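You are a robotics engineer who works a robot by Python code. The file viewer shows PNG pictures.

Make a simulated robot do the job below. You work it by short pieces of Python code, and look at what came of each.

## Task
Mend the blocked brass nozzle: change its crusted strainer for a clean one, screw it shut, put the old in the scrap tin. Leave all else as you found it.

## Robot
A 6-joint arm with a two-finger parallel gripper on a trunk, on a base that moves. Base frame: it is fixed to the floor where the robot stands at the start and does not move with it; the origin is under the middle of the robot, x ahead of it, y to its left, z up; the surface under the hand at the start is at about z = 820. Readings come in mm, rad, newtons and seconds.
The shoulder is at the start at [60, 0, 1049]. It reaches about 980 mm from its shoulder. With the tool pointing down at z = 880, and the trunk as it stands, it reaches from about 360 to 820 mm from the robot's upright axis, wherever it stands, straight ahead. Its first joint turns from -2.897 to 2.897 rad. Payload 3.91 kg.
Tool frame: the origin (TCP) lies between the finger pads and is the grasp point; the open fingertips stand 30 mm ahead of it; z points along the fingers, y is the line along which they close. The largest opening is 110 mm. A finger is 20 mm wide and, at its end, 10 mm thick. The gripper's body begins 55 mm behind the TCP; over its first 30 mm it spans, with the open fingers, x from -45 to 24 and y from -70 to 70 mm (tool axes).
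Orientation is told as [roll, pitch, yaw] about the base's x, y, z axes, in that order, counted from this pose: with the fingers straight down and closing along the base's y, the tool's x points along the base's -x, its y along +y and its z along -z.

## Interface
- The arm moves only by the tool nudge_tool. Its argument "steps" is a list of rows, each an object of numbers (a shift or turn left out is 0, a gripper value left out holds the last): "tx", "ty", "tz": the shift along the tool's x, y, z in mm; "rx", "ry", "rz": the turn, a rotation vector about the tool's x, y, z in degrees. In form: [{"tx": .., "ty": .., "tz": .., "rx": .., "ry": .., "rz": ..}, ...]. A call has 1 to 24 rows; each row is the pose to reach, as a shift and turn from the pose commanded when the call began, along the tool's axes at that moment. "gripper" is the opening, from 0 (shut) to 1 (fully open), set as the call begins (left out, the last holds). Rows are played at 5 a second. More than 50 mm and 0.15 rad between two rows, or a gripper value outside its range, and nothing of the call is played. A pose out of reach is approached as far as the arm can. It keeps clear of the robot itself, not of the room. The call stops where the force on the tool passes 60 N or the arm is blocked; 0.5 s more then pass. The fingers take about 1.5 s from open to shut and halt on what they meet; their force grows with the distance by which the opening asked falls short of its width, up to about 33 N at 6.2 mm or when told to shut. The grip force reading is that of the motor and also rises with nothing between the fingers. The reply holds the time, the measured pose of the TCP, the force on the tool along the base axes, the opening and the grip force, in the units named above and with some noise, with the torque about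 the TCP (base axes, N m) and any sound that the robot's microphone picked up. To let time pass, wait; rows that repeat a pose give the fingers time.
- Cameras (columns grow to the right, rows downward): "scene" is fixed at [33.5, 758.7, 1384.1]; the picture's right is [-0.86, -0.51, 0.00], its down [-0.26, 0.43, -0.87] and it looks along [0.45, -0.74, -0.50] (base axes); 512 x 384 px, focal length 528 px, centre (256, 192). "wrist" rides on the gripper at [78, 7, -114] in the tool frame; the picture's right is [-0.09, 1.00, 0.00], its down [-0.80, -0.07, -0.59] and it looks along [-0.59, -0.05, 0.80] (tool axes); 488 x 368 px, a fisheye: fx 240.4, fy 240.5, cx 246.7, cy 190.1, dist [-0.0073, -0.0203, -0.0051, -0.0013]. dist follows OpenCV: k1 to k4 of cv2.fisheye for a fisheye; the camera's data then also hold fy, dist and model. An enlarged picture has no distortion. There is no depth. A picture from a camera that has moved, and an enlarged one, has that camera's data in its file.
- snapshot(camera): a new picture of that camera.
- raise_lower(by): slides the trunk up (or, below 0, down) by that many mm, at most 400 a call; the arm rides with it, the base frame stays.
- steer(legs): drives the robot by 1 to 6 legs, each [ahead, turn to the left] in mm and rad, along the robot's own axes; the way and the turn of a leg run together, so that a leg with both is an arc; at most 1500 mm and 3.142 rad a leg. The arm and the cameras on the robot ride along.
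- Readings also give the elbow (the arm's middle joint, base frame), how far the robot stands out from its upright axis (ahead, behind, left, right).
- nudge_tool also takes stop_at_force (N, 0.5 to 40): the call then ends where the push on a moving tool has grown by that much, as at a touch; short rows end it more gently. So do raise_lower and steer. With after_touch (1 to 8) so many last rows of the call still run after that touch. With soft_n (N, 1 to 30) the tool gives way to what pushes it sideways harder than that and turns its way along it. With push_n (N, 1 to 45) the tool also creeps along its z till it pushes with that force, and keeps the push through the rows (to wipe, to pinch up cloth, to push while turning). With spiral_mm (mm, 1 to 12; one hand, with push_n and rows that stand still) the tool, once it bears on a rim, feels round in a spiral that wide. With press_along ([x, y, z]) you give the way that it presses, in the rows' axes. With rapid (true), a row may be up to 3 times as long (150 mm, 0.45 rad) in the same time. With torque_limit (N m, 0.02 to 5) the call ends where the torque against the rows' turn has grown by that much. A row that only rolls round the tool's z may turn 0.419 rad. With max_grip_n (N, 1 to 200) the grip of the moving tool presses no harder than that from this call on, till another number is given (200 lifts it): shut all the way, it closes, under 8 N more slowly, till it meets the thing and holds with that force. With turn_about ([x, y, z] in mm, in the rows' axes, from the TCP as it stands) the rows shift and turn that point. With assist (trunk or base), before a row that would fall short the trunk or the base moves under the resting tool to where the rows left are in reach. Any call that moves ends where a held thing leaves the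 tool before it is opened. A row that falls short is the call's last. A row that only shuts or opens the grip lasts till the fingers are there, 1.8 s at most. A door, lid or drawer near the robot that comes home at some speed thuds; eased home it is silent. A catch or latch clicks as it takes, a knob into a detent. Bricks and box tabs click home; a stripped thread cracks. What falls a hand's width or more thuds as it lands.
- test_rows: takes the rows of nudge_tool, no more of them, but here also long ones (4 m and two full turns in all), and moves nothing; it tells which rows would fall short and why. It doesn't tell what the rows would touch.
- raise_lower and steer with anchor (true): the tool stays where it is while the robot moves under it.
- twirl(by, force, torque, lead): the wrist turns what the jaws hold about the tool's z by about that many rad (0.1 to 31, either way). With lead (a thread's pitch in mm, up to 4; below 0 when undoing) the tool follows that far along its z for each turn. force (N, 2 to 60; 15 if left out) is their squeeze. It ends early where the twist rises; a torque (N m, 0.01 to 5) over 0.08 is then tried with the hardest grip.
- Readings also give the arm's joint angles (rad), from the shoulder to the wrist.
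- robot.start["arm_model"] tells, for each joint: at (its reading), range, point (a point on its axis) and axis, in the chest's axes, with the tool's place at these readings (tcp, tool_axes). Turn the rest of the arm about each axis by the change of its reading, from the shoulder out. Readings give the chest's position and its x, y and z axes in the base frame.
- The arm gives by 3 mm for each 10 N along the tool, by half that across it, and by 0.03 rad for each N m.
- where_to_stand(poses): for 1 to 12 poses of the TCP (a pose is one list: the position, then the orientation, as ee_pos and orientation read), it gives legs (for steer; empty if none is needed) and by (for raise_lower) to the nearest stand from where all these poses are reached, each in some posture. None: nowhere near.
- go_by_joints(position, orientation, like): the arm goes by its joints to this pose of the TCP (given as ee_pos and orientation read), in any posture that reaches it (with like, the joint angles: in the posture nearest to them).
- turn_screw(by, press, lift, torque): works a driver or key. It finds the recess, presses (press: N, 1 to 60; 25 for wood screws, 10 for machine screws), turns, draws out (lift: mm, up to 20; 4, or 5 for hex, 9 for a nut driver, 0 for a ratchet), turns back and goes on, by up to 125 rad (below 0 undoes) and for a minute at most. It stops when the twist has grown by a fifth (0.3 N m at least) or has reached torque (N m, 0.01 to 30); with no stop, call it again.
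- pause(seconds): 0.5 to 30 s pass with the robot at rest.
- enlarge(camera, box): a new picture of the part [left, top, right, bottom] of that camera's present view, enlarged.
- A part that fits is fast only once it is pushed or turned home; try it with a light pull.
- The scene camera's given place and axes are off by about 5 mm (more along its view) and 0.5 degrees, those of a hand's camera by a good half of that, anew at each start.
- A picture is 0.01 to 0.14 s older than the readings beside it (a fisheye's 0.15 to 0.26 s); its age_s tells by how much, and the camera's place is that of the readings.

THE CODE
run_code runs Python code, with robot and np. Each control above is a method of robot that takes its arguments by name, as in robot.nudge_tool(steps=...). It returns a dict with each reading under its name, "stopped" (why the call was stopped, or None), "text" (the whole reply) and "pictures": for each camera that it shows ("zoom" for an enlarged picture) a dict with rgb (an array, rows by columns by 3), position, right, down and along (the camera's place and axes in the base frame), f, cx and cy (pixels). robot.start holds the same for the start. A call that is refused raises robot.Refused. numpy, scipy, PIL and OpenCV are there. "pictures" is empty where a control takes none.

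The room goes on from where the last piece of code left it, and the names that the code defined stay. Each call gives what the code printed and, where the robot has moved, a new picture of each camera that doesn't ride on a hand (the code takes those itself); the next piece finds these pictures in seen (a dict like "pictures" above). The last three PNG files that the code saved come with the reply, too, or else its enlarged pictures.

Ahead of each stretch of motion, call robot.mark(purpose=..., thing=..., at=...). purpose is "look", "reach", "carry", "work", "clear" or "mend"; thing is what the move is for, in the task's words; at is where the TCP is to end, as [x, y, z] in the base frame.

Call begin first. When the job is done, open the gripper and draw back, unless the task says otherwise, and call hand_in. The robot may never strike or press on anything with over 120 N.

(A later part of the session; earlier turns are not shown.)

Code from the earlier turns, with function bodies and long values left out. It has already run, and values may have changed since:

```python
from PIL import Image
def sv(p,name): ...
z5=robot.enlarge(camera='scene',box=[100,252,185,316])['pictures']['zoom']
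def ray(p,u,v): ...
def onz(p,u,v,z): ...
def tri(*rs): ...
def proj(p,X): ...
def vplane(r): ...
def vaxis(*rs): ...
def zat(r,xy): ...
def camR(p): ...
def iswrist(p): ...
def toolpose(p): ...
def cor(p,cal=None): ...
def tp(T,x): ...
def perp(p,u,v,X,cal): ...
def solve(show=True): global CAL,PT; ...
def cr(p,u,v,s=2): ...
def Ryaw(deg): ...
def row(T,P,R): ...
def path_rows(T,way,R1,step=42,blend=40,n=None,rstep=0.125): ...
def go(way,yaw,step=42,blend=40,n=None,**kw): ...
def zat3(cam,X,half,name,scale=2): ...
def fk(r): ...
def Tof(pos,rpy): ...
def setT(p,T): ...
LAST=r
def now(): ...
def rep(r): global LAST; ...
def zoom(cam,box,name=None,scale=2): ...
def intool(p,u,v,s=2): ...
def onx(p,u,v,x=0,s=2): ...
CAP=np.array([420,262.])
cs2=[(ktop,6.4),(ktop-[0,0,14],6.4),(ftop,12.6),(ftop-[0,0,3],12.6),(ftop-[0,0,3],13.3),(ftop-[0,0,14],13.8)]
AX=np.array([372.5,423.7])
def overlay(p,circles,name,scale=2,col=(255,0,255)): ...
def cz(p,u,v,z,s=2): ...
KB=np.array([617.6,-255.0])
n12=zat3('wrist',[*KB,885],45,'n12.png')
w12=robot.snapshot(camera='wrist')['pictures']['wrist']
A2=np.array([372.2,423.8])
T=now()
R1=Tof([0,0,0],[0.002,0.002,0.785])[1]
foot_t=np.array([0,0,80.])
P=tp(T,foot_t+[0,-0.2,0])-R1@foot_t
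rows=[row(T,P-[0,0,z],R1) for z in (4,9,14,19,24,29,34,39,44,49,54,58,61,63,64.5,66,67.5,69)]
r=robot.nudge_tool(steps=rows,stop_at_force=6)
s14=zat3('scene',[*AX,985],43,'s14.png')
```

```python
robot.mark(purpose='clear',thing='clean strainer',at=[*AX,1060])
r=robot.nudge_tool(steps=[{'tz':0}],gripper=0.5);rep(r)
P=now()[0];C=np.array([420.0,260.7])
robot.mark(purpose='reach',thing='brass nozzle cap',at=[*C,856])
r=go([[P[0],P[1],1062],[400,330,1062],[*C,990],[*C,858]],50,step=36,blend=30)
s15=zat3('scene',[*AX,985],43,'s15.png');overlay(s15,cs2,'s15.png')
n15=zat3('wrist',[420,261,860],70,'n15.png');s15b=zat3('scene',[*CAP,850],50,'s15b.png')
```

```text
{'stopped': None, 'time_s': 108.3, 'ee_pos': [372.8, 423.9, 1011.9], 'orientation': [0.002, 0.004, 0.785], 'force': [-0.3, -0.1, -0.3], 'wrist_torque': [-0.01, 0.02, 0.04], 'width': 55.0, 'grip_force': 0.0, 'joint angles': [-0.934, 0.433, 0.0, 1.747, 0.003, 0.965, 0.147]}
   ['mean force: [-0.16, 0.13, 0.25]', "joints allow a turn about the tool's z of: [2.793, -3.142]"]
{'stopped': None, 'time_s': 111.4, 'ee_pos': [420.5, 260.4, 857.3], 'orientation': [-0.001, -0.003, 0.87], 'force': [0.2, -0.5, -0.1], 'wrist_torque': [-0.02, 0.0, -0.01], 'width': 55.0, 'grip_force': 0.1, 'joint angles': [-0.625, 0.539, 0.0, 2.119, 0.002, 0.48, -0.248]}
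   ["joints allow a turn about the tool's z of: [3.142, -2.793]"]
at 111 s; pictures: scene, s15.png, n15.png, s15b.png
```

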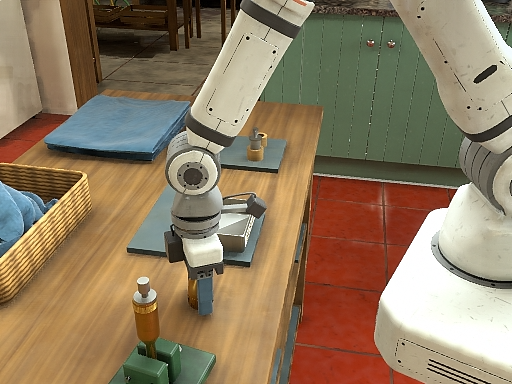

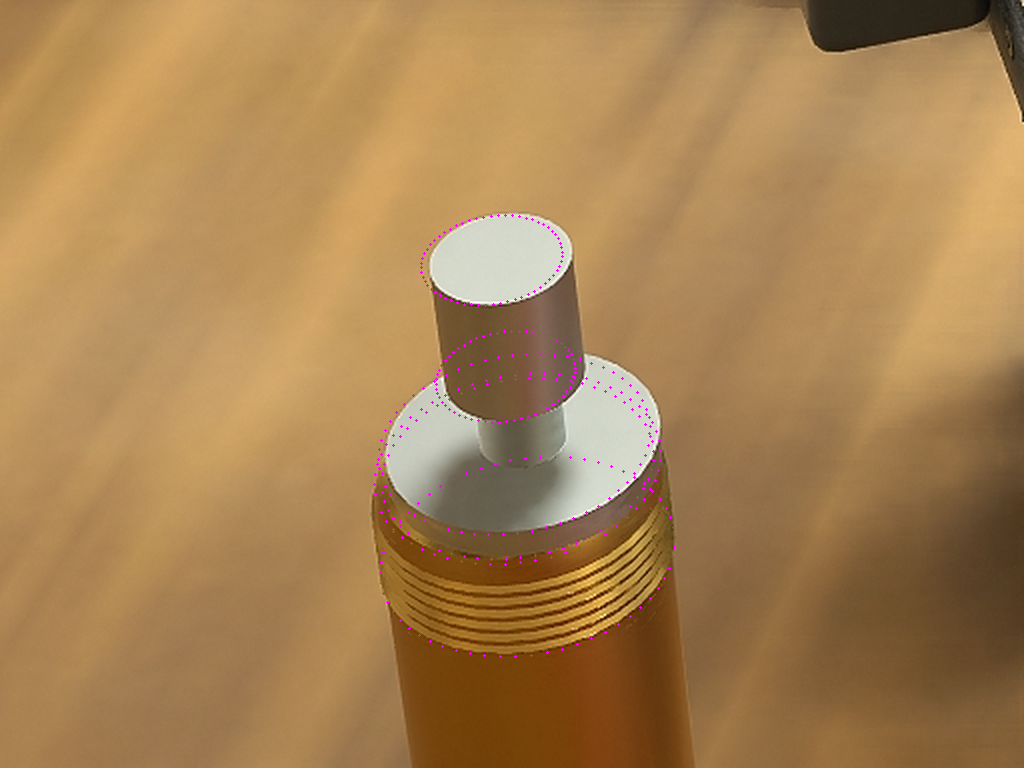

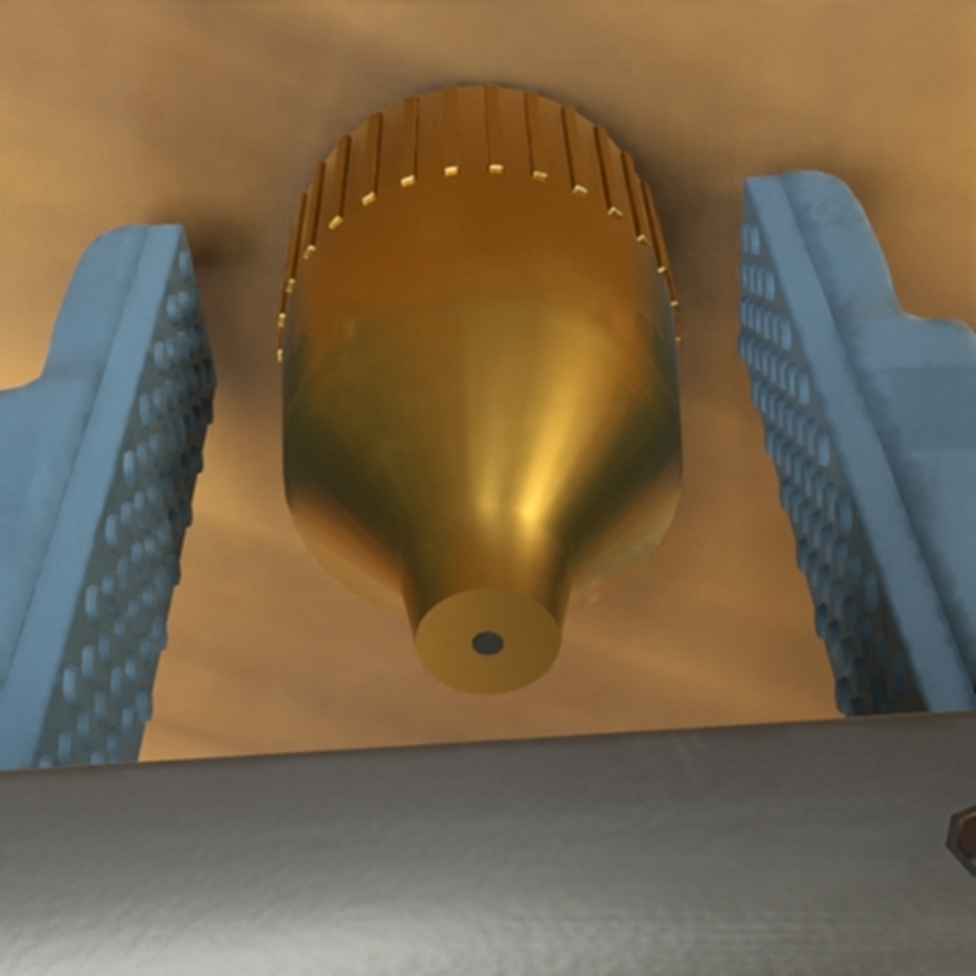

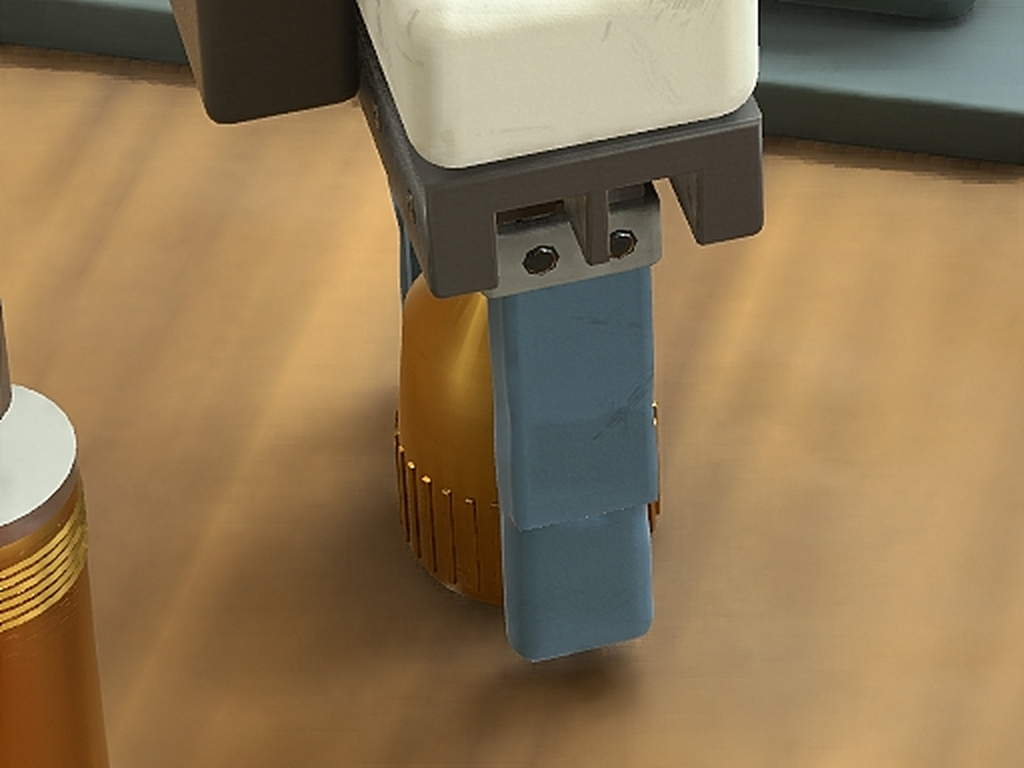

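```python
T=now()
r=robot.nudge_tool(steps=[row(T,tp(T,[0.2,0.5,1.5]),Ryaw(50))],gripper=0.2);rep(r)
if LAST['grip_force']<20: r=robot.nudge_tool(steps=[{'tz':0}],gripper=0.2);rep(r)
assert 34<LAST['width']<39
T_pick=now();P=T_pick[0]
robot.mark(purpose='carry',thing='brass nozzle cap',at=[*AX,1007])
rows=path_rows(now(),[[P[0],P[1],1000],[400,330,1072],[*AX,1072],[*AX,1023]],Ryaw(205),step=32,blend=30,rstep=0.14)
rows+=rows[-1:]
print(len(rows),robot.test_rows(steps=rows)['text'])
r=robot.nudge_tool(steps=rows);rep(r)
s16=zat3('scene',[*AX,985],43,'s16.png');n16=zat3('wrist',[*AX,1005],70,'n16.png')
```

```text
{'stopped': None, 'time_s': 112.0, 'ee_pos': [420.4, 260.8, 856.5], 'orientation': [-0.001, -0.003, 0.87], 'force': [-0.4, -1.1, -0.3], 'wrist_torque': [0.04, -0.01, 0.0], 'width': 36.9, 'grip_force': 32.7, 'joint angles': [-0.625, 0.543, 0.0, 2.119, 0.002, 0.476, -0.248]}
   ["joints allow a turn about the tool's z of: [3.142, -2.793]"]
23 every row is in reach
{'stopped': None, 'time_s': 117.0, 'ee_pos': [372.3, 422.9, 1021.3], 'orientation': [0.003, -0.002, -2.698], 'force': [0.5, -0.1, -0.3], 'wrist_torque': [-0.04, -0.01, -0.02], 'width': 37.1, 'grip_force': 33.1, 'joint angles': [-0.935, 0.417, 0.0, 1.738, 0.0, 0.988, -2.649]}
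   ["joints allow a turn about the tool's z of: [5.585, -0.349]"]
at 117 s; pictures: scene, s16.png, n16.png
```

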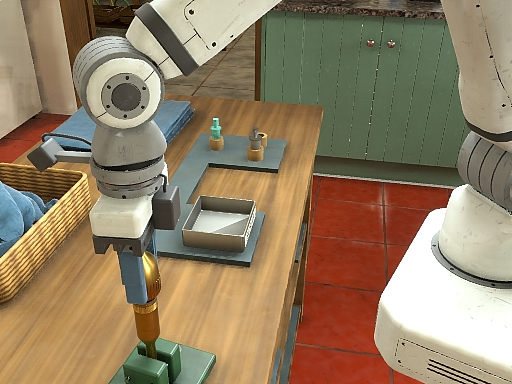

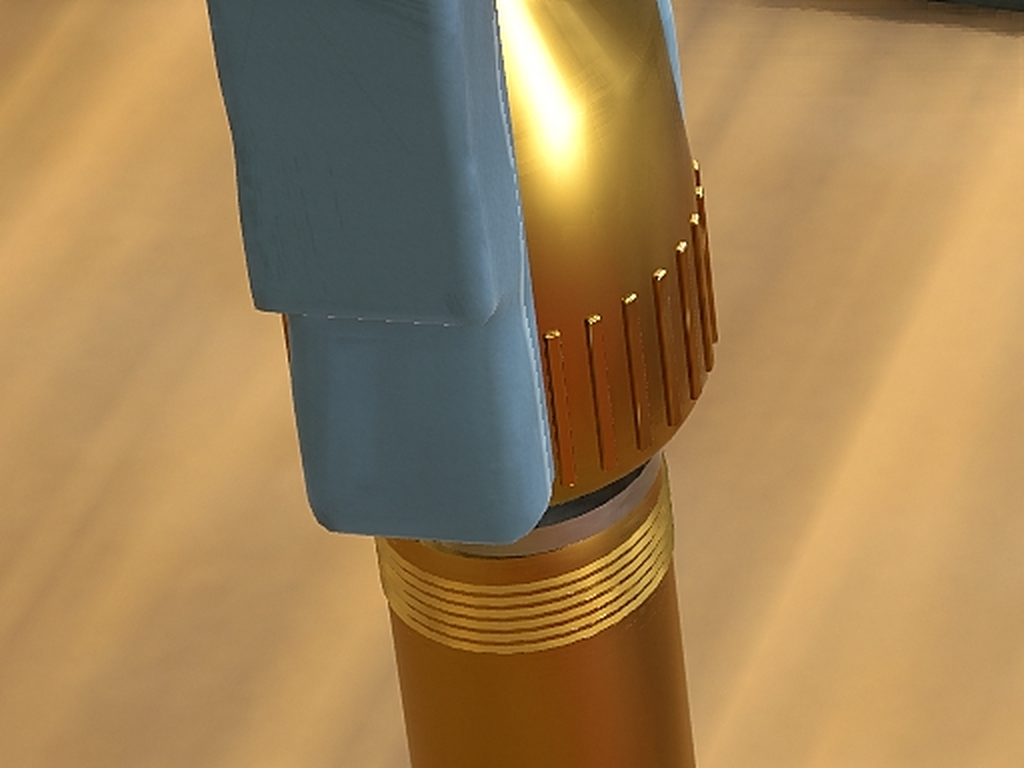

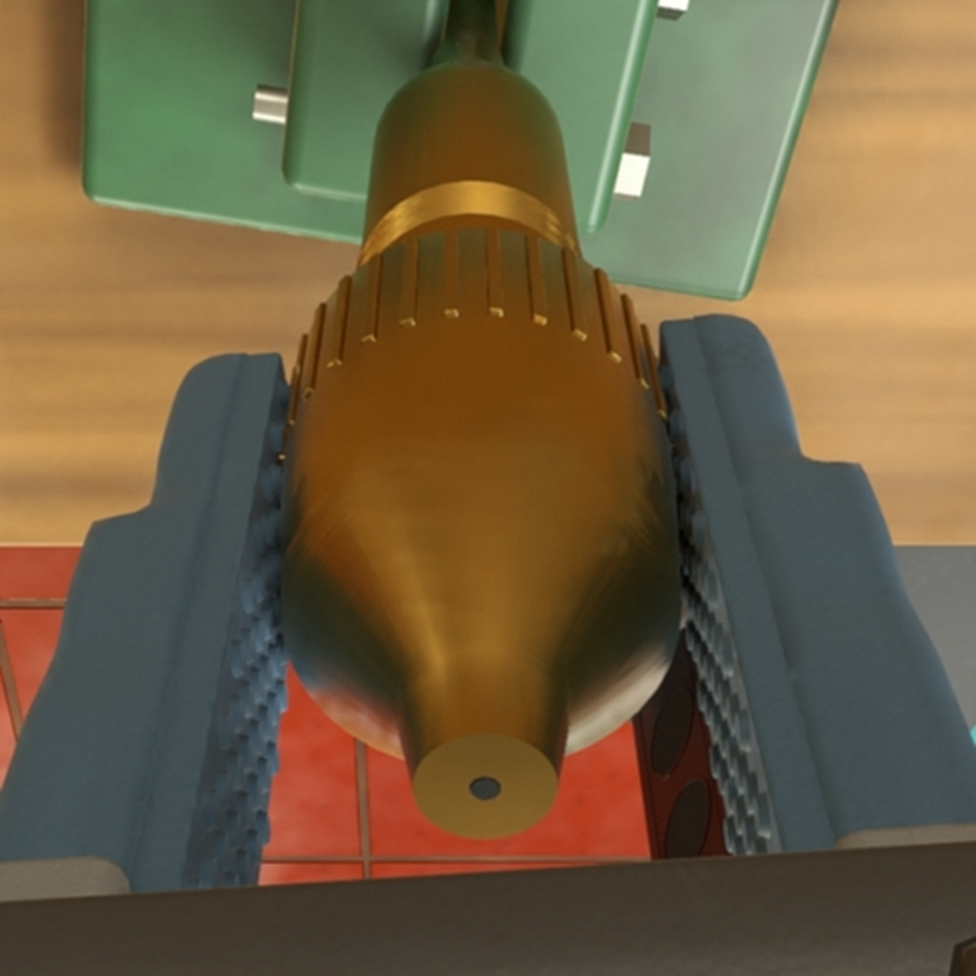

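```python
A3=np.array([372.55,423.75])
zc=1021.3+25
print(onx(n16,485,788))
cs3=[([*A3,zc-41],19.2),([*A3,zc-59],19.2),([*A3,964],13.8)]
overlay(s16,cs3,'o1.png');overlay(n16,cs3+[([*A3,zc],5.5)],'o2.png')
# lateral: cap knurl top centre vs thread centre in tool y
print(onx(n16,(284+671)/2,490),onx(n16,(360+578)/2,270),onx(n16,(375+563)/2,140))
```

```text
[  0.           0.37452182 -24.80746819]
[ 0.          0.13288294 16.58850871] [ 0.         -0.52173897 66.50846903] [  0.          -0.37214135 110.80569514]
at 117 s; pictures: o1.png, o2.png
```

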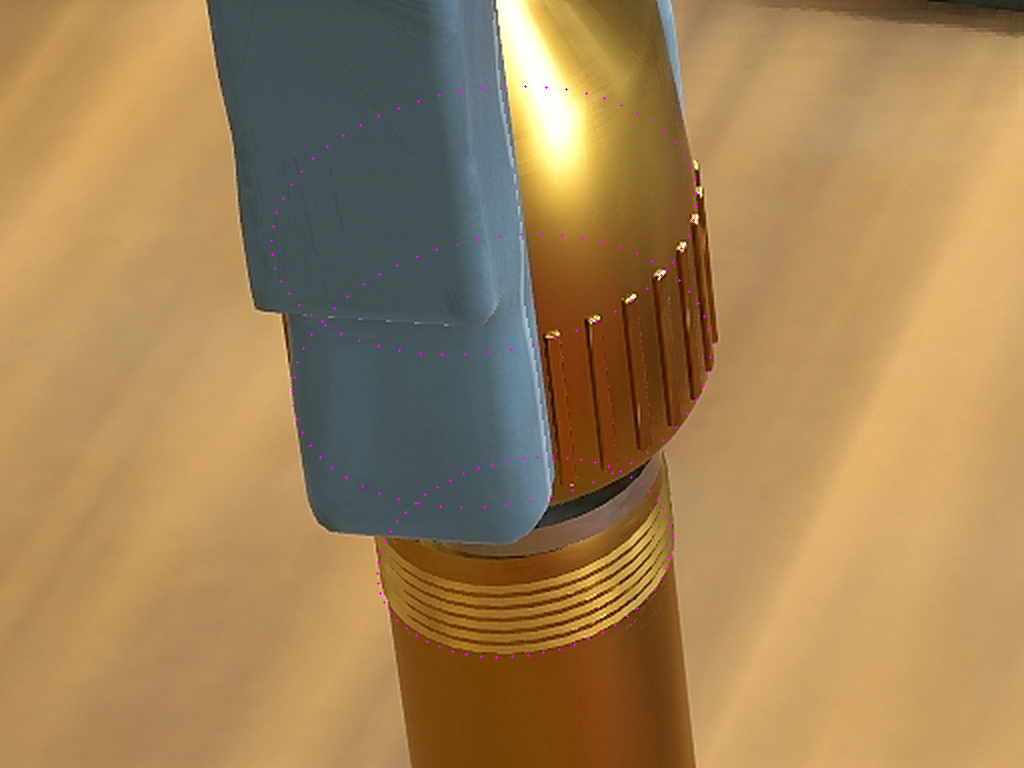

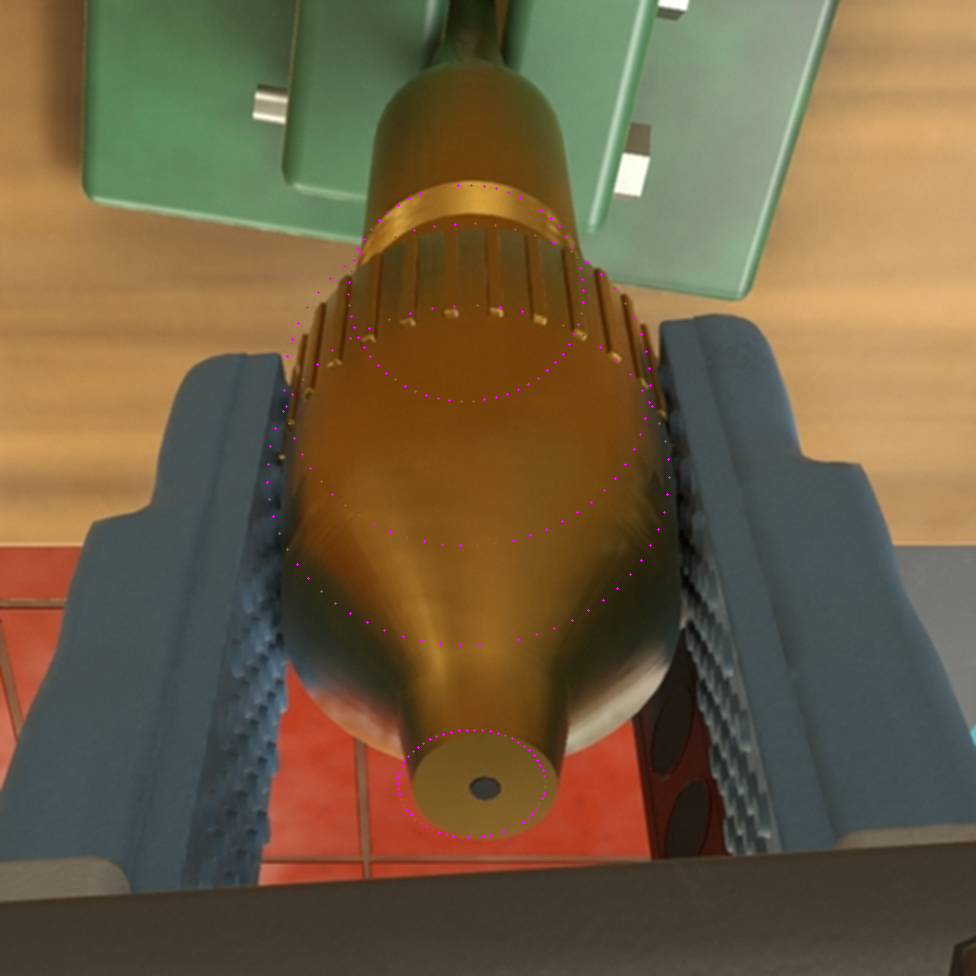

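```python
T=now();R1=Tof([0,0,0],[0,0,-2.698])[1];ft2=np.array([0,0,36.])
P=tp(T,ft2+[0.3,-0.6,0])-R1@ft2
rows=[row(T,P-[0,0,z],R1) for z in (2,4.5,7,9,11,12.5,14,15.5,17,18.5,20)]
r=robot.nudge_tool(steps=rows,stop_at_force=5);rep(r)
s17=zat3('scene',[*AX,985],43,'s17.png');n17=zat3('wrist',[*AX,1005],70,'n17.png')
def capov(p,zc,name): overlay(p,[([*A3,zc-41],19.2),([*A3,zc-59],19.2),([*A3,zc],5.5)],name)
capov(s17,now()[0][2]+25,'s17.png');capov(n17,now()[0][2]+25,'n17.png')
```

```text
{'stopped': "stopped in row 11: the force on the tool changed by as much as was asked; the commanded pose now lies on the row's line, as far along as the tool got", 'time_s': 119.7, 'ee_pos': [370.0, 423.4, 1004.6], 'orientation': [0.003, -0.002, -2.698], 'force': [0.4, -1.0, 0.5], 'wrist_torque': [0.0, 0.02, 0.0], 'width': 36.6, 'grip_force': 32.7, 'joint angles': [-0.937, 0.436, 0.0, 1.756, -0.002, 0.951, -2.648]}
   ["joints allow a turn about the tool's z of: [5.585, -0.349]", "stopped in row 11: the force on the tool changed by as much as was asked; the commanded pose now lies on the row's line, as far along as the tool got"]
at 120 s; pictures: scene, s17.png, n17.png
```

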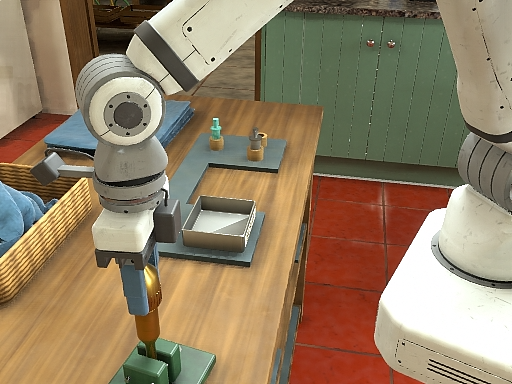

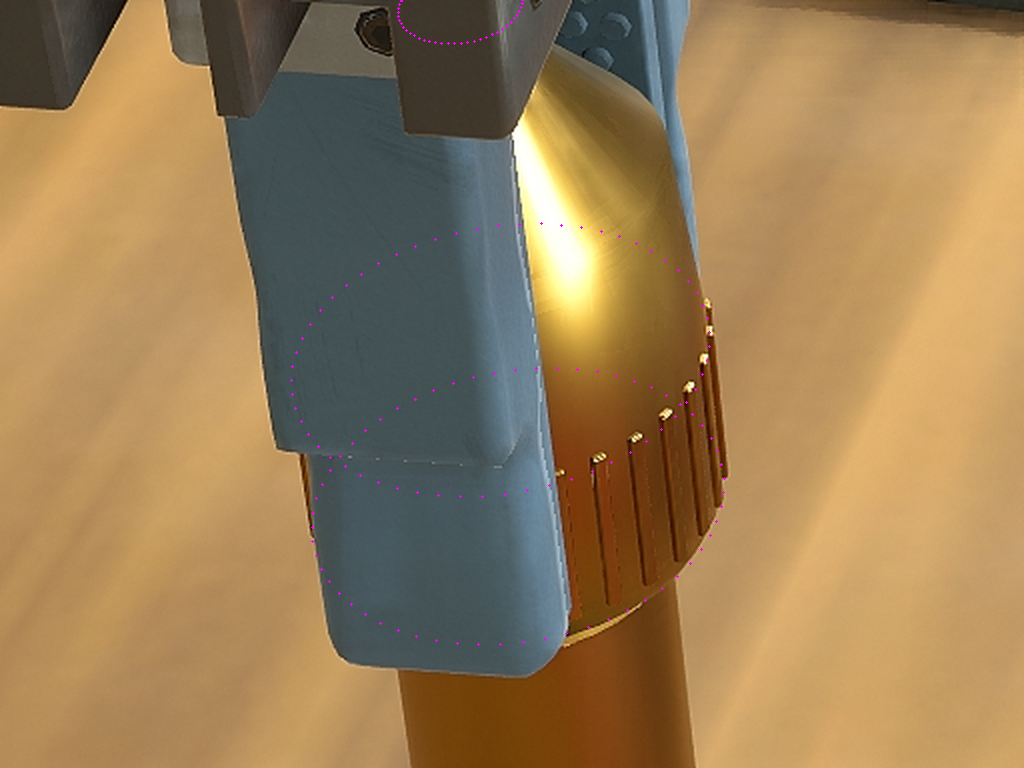

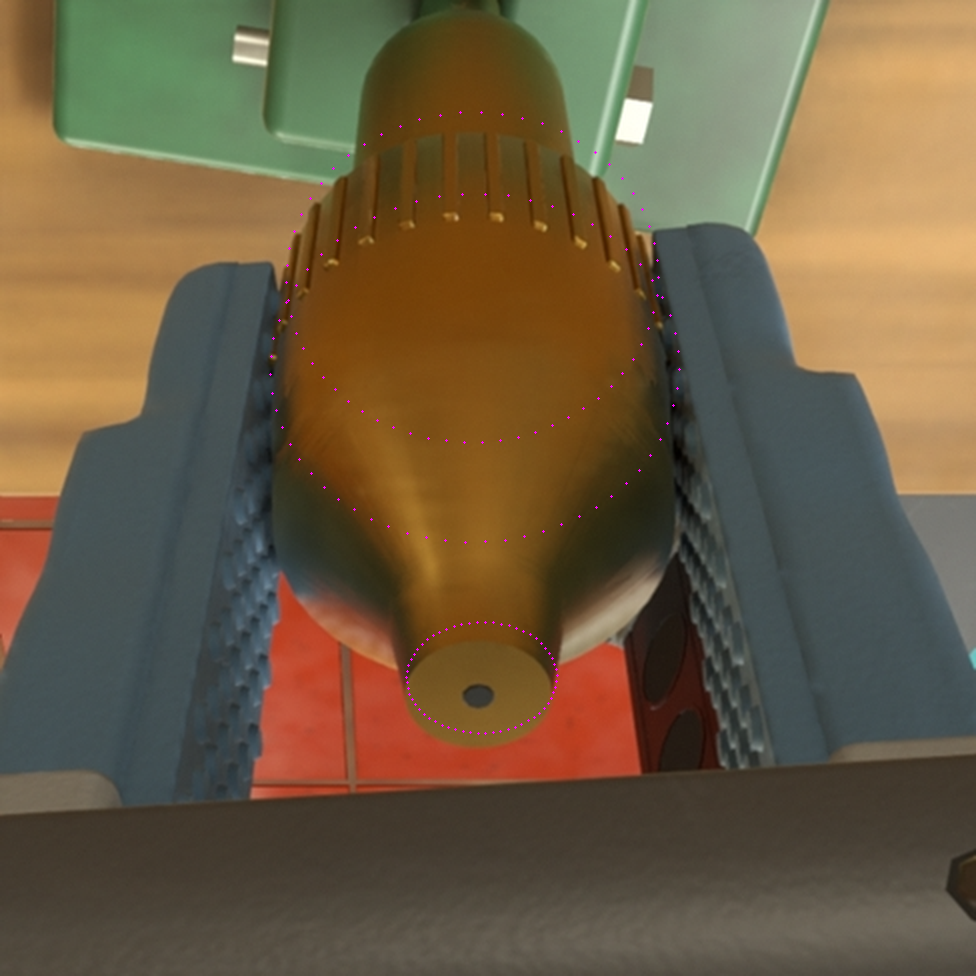

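```python
rows=[{'rz':22.5*(i+1)} for i in range(14)]
print(robot.test_rows(steps=rows)['text'])
robot.mark(purpose='work',thing='brass nozzle cap',at=[*AX,1000])
r=robot.nudge_tool(steps=rows,push_n=5,torque_limit=0.3);rep(r)
s18=zat3('scene',[*AX,985],43,'s18.png');n18=zat3('wrist',[*AX,1005],70,'n18.png')
capov(s18,1029.6,'s18.png');capov(n18,now()[0][2]+25,'n18.png')
```

```text
every row is in reach
{'stopped': None, 'time_s': 123.2, 'ee_pos': [373.1, 423.2, 1005.0], 'orientation': [0.001, 0.001, -1.917], 'force': [1.2, -3.3, 5.1], 'wrist_torque': [-0.04, 0.05, 0.0], 'width': 36.4, 'grip_force': 32.9, 'joint angles': [-0.937, 0.438, 0.0, 1.759, -0.002, 0.944, 2.854]}
   ["joints allow a turn about the tool's z of: [0.175, -5.76]"]
at 123 s; pictures: scene, s18.png, n18.png
```

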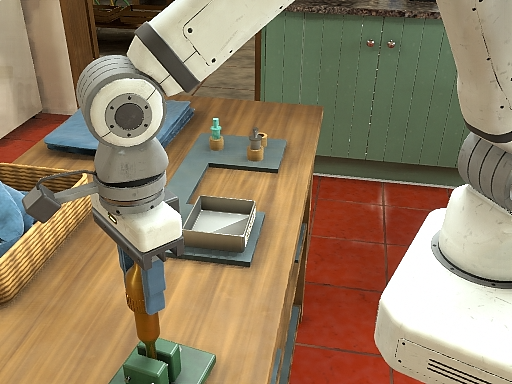

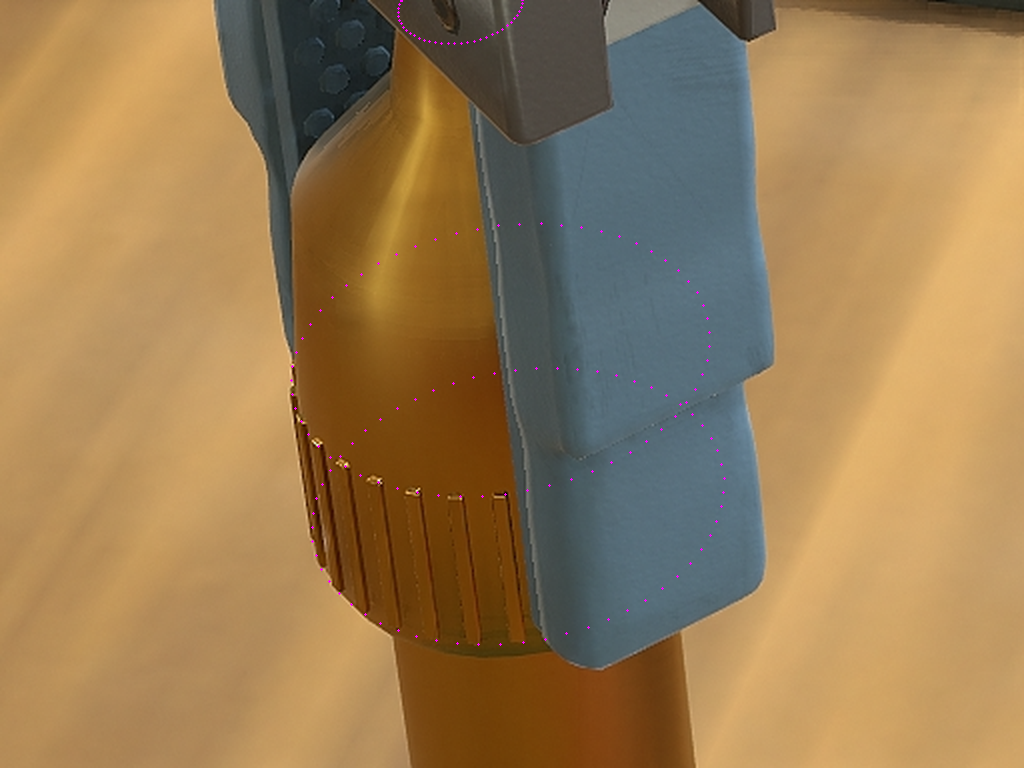

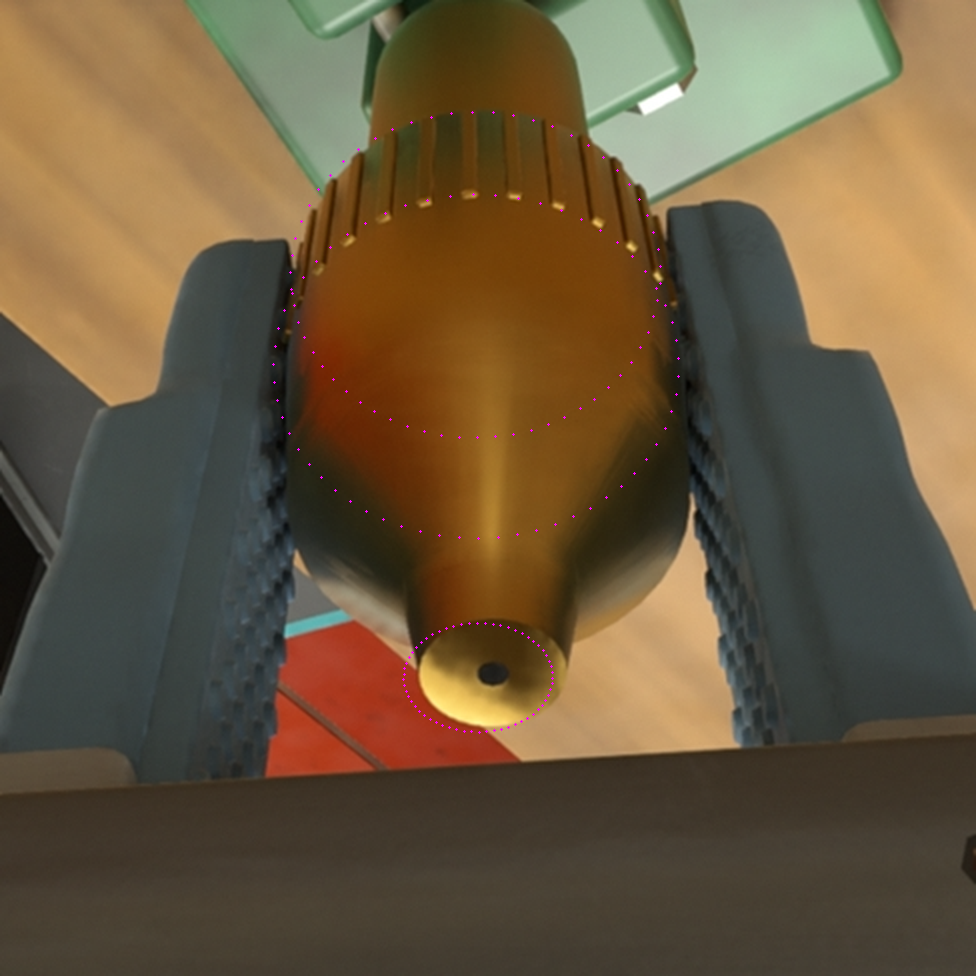

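```python
def regrip(deg=315,dz=0):
    n=int(np.ceil(deg/22.6))
    r=robot.nudge_tool(steps=[{'tz':0}],gripper=0.44)
    r=robot.nudge_tool(steps=[{'rz':-deg*(i+1)/n,'tz':dz*(i+1)/n} for i in range(n)]);rep(r)
    r=robot.nudge_tool(steps=[{'tz':0}],gripper=0.2);rep(r)
def stroke(deg=315,step=22.5,tl=0.3,push=4):
    n=int(np.ceil(deg/step-1e-6));j0=LAST['joint angles'][6]
    r=robot.nudge_tool(steps=[{'rz':deg*(i+1)/n} for i in range(n)],push_n=push,torque_limit=tl);rep(r)
    d=LAST['joint angles'][6]-j0;print('turned',d);return d
TURN=5.5
regrip(dz=-1.5);TURN+=stroke()
s19=zat3('scene',[*AX,985],43,'s19.png');capov(s19,1029.6,'s19.png')
```

```text
{'stopped': None, 'time_s': 127.7, 'ee_pos': [370.7, 424.1, 1003.9], 'orientation': [-0.003, 0.003, -2.697], 'force': [0.2, -0.1, -0.4], 'wrist_torque': [0.0, 0.01, 0.04], 'width': 48.5, 'grip_force': 0.1, 'joint angles': [-0.937, 0.438, 0.0, 1.761, 0.002, 0.941, -2.651]}
   ["joints allow a turn about the tool's z of: [5.585, -0.349]"]
{'stopped': None, 'time_s': 128.4, 'ee_pos': [371.2, 423.7, 1003.5], 'orientation': [-0.001, 0.001, -2.697], 'force': [0.9, -2.3, 0.2], 'wrist_torque': [-0.03, -0.01, -0.02], 'width': 37.3, 'grip_force': 33.1, 'joint angles': [-0.935, 0.438, 0.0, 1.761, 0.0, 0.941, -2.651]}
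   ['mean force: [0.46, -0.75, 0.34]', "joints allow a turn about the tool's z of: [5.585, -0.349]"]
{'stopped': None, 'time_s': 132.0, 'ee_pos': [372.8, 422.7, 1001.1], 'orientation': [0.0, 0.0, -1.913], 'force': [0.7, -3.3, 3.3], 'wrist_torque': [-0.01, 0.01, 0.05], 'width': 37.3, 'grip_force': 33.0, 'joint angles': [-0.935, 0.442, 0.0, 1.761, 0.0, 0.941, 2.85]}
   ["joints allow a turn about the tool's z of: [0.175, -5.76]"]
turned 5.5009999999999994
at 132 s; pictures: scene, s19.png
```

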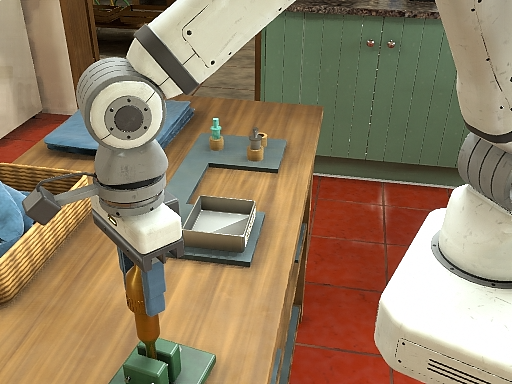

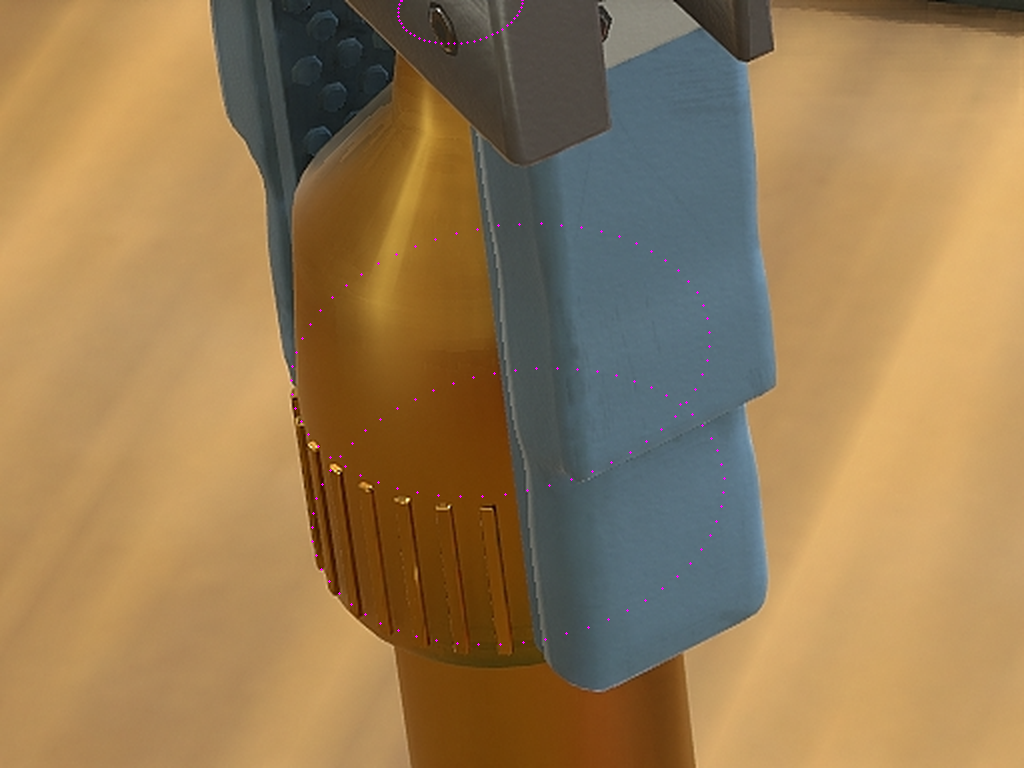

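```python
for k in range(2):
    regrip(dz=-1.0);TURN+=stroke()
    if LAST['stopped']: break
print(TURN)
s20=zat3('scene',[*AX,985],43,'s20.png');capov(s20,1024.8,'s20.png');capov(z5,1024.8,'ref.png')
```

```text
{'stopped': None, 'time_s': 136.2, 'ee_pos': [371.8, 424.2, 1001.1], 'orientation': [0.0, 0.001, -2.695], 'force': [0.3, -0.5, -0.6], 'wrist_torque': [0.05, 0.02, 0.02], 'width': 48.3, 'grip_force': 0.1, 'joint angles': [-0.937, 0.442, 0.0, 1.761, 0.0, 0.937, -2.651]}
   ["joints allow a turn about the tool's z of: [5.585, -0.349]"]
{'stopped': None, 'time_s': 137.0, 'ee_pos': [371.0, 423.4, 1000.6], 'orientation': [0.0, -0.001, -2.697], 'force': [-0.6, -2.0, 1.6], 'wrist_torque': [-0.08, 0.0, 0.0], 'width': 36.1, 'grip_force': 32.8, 'joint angles': [-0.935, 0.442, 0.0, 1.761, 0.0, 0.941, -2.651]}
   ['mean force: [-0.4, -0.95, 0.95]', "joints allow a turn about the tool's z of: [5.585, -0.349]"]
{'stopped': None, 'time_s': 140.5, 'ee_pos': [372.1, 421.8, 1000.3], 'orientation': [-0.002, -0.002, -1.913], 'force': [0.5, -3.2, 5.0], 'wrist_torque': [-0.02, 0.03, 0.04], 'width': 36.1, 'grip_force': 33.0, 'joint angles': [-0.935, 0.443, 0.0, 1.763, -0.002, 0.937, 2.85]}
   ["joints allow a turn about the tool's z of: [0.175, -5.76]"]
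turned 5.5009999999999994
{'stopped': None, 'time_s': 145.0, 'ee_pos': [371.5, 424.8, 998.2], 'orientation': [-0.005, -0.002, -2.697], 'force': [-0.6, 0.4, 0.2], 'wrist_torque': [0.01, -0.02, 0.0], 'width': 48.1, 'grip_force': 0.1, 'joint angles': [-0.935, 0.445, 0.0, 1.761, 0.007, 0.935, -2.655]}
   ["joints allow a turn about the tool's z of: [5.585, -0.349]"]
{'stopped': None, 'time_s': 145.5, 'ee_pos': [371.4, 422.3, 997.7], 'orientation': [-0.003, -0.003, -2.697], 'force': [-0.2, -2.6, 0.9], 'wrist_torque': [-0.06, 0.02, 0.04], 'width': 37.5, 'grip_force': 33.5, 'joint angles': [-0.935, 0.443, 0.0, 1.765, 0.005, 0.934, -2.655]}
   ['mean force: [-0.01, -0.95, 0.24]', "joints allow a turn about the tool's z of: [5.585, -0.349]"]
{'stopped': None, 'time_s': 149.0, 'ee_pos': [372.0, 422.4, 997.1], 'orientation': [-0.002, -0.002, -1.915], 'force': [0.6, -2.4, 2.3], 'wrist_torque': [-0.02, 0.01, 0.0], 'width': 37.7, 'grip_force': 33.4, 'joint angles': [-0.935, 0.447, 0.0, 1.765, 0.0, 0.932, 2.85]}
   ["joints allow a turn about the tool's z of: [0.175, -5.76]"]
turned 5.505
22.006999999999998
at 149 s; pictures: scene, s20.png, ref.png
```

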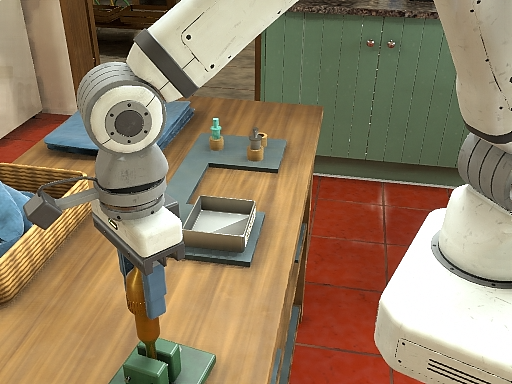

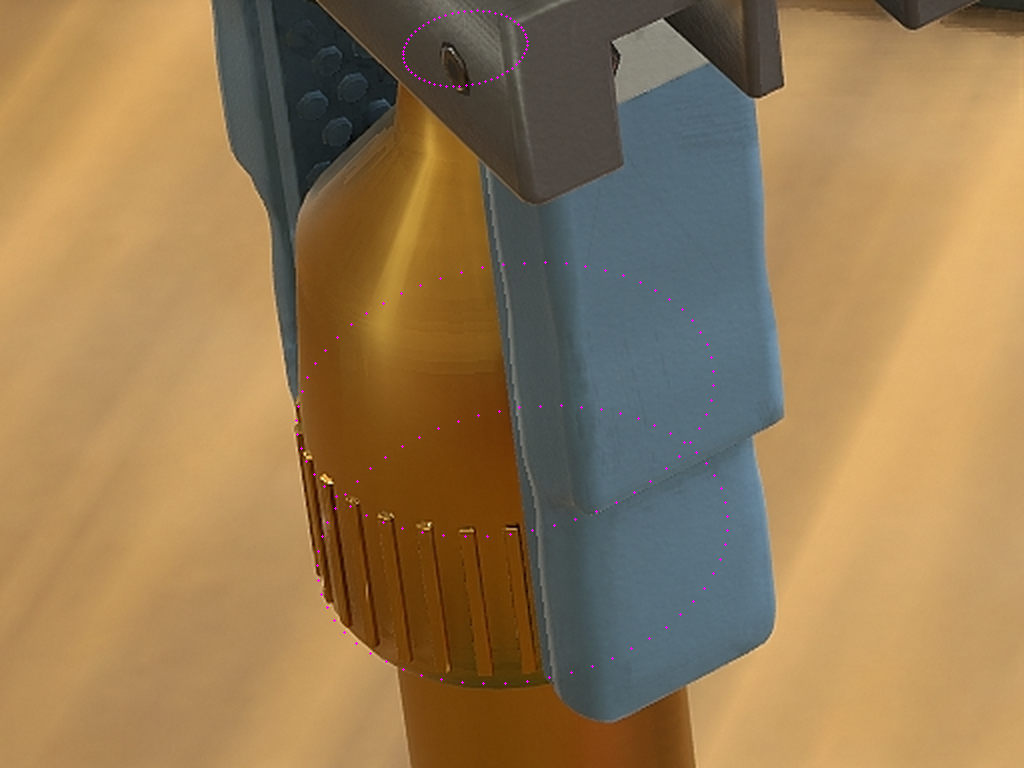

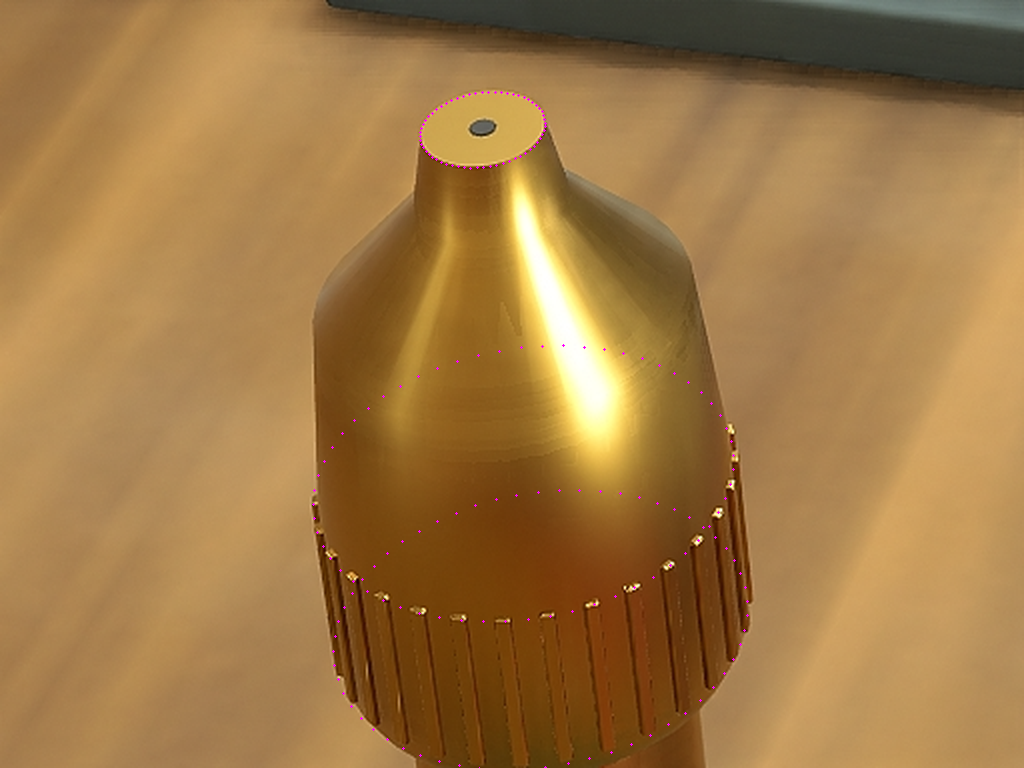

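```python
regrip(dz=-1.5);TURN+=stroke(step=13.2,tl=0.3,push=3);print(TURN)
s21=zat3('scene',[*AX,985],43,'s21.png');capov(s21,1024.8,'s21.png')
n21=zoom('wrist',[185,130,325,270],'n21.png')
```

```text
{'stopped': None, 'time_s': 152.9, 'ee_pos': [371.8, 423.5, 998.4], 'orientation': [0.002, -0.002, -2.698], 'force': [0.3, 0.0, -0.4], 'wrist_torque': [0.02, 0.01, 0.0], 'width': 48.3, 'grip_force': 0.1, 'joint angles': [-0.937, 0.447, 0.0, 1.763, -0.002, 0.934, -2.646]}
   ["joints allow a turn about the tool's z of: [5.585, -0.349]"]
{'stopped': None, 'time_s': 153.6, 'ee_pos': [372.0, 423.4, 998.1], 'orientation': [0.004, -0.001, -2.698], 'force': [0.9, -0.4, -0.4], 'wrist_torque': [-0.03, 0.04, 0.0], 'width': 36.2, 'grip_force': 32.9, 'joint angles': [-0.937, 0.447, 0.0, 1.763, -0.003, 0.934, -2.646]}
   ['mean force: [0.12, -0.12, -0.1]', "joints allow a turn about the tool's z of: [5.585, -0.349]"]
{'stopped': 'stopped in row 15: the torque grew by the amount asked; the commanded pose is now the measured one', 'time_s': 157.1, 'ee_pos': [372.6, 423.1, 994.9], 'orientation': [-0.001, -0.001, 0.446], 'force': [-0.5, -0.3, -0.3], 'wrist_torque': [-0.03, 0.02, -0.08], 'width': 36.7, 'grip_force': 32.4, 'joint angles': [-0.935, 0.447, 0.0, 1.768, 0.0, 0.925, 0.489]}
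   ["joints allow a turn about the tool's z of: [2.443, -3.491]", 'stopped in row 15: the torque grew by the amount asked; the commanded pose is now the measured one']
turned 3.135
25.141999999999996
at 157 s; pictures: scene, s21.png, n21.png
```

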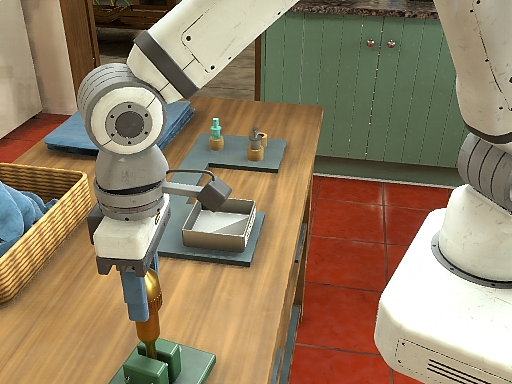

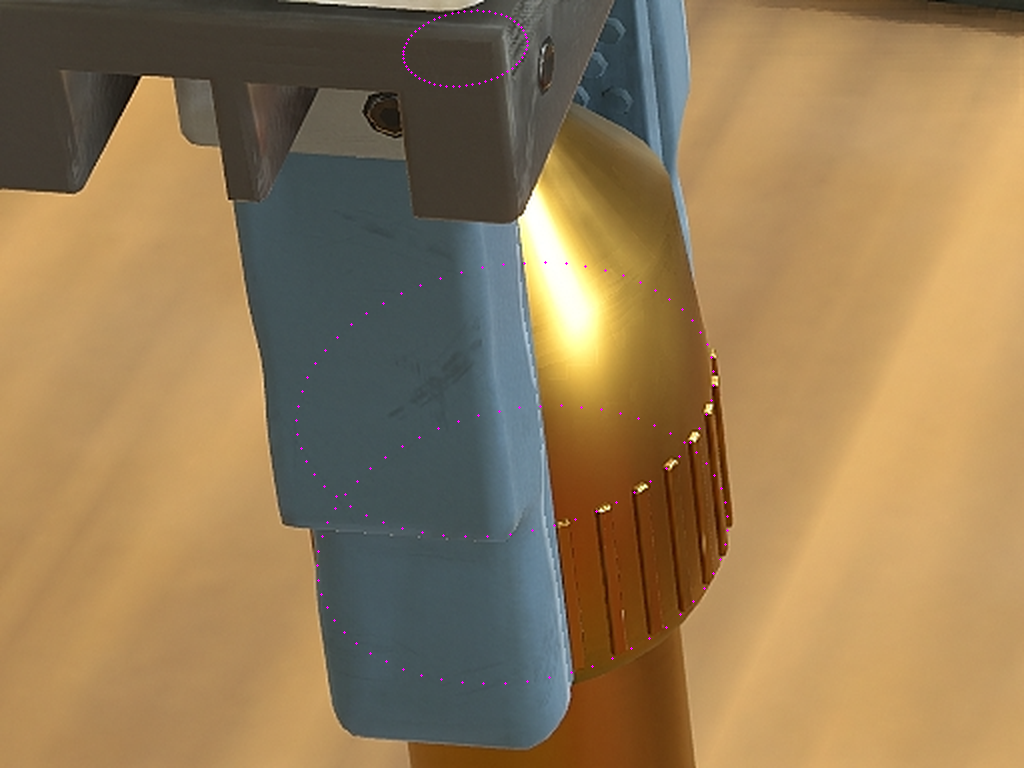

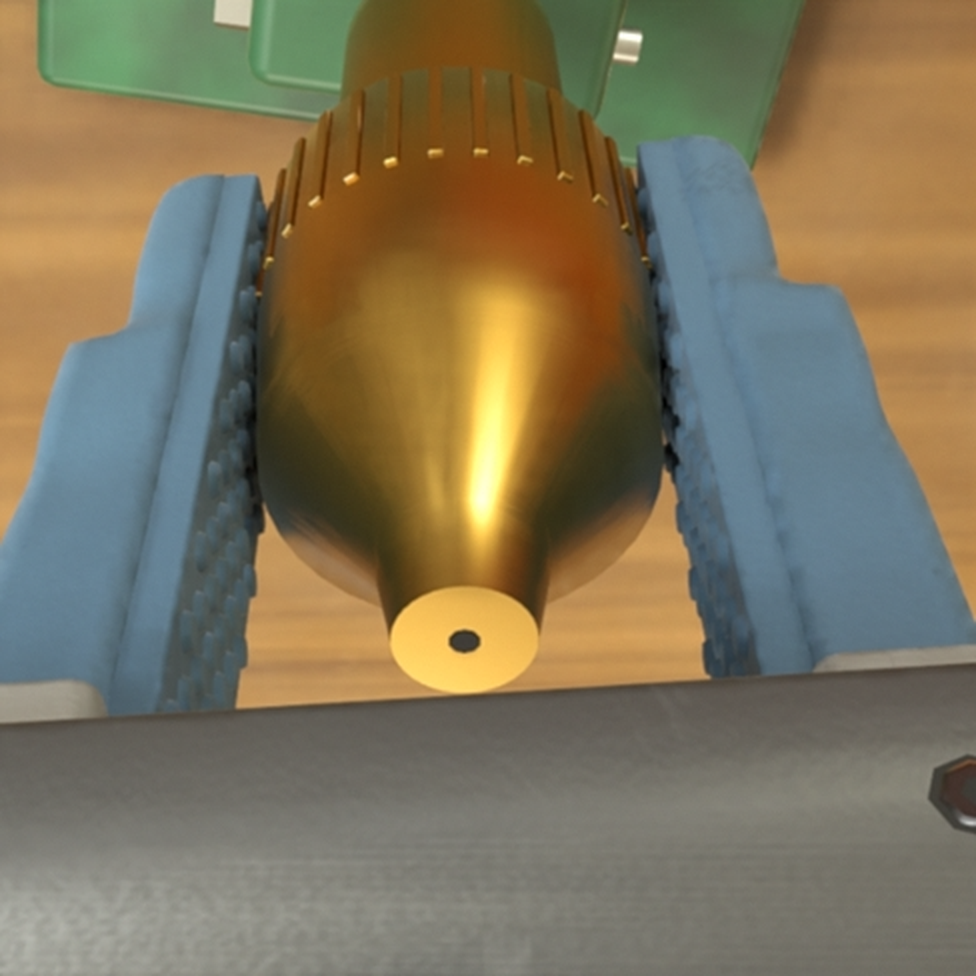

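```python
j0=LAST['joint angles'][6]
r=robot.nudge_tool(steps=[{'rz':2.5*(i+1)} for i in range(12)],torque_limit=0.6);rep(r)
print(np.degrees(LAST['joint angles'][6]-j0))
s22=zat3('scene',[*AX,985],43,'s22.png');capov(s22,1024.8,'s22.png')
n22=zoom('wrist',[185,130,325,270],'n22.png')
```

```text
{'stopped': 'stopped in row 3: the torque grew by the amount asked; the commanded pose is now the measured one', 'time_s': 158.0, 'ee_pos': [372.7, 423.1, 994.9], 'orientation': [0.0, -0.002, 0.428], 'force': [-0.3, 0.6, 1.0], 'wrist_torque': [-0.02, 0.0, -0.14], 'width': 36.7, 'grip_force': 33.0, 'joint angles': [-0.935, 0.447, 0.0, 1.766, 0.0, 0.927, 0.508]}
   ["joints allow a turn about the tool's z of: [2.443, -3.491]", 'stopped in row 3: the torque grew by the amount asked; the commanded pose is now the measured one']
1.0886198107485652
at 158 s; pictures: scene, s22.png, n22.png
```

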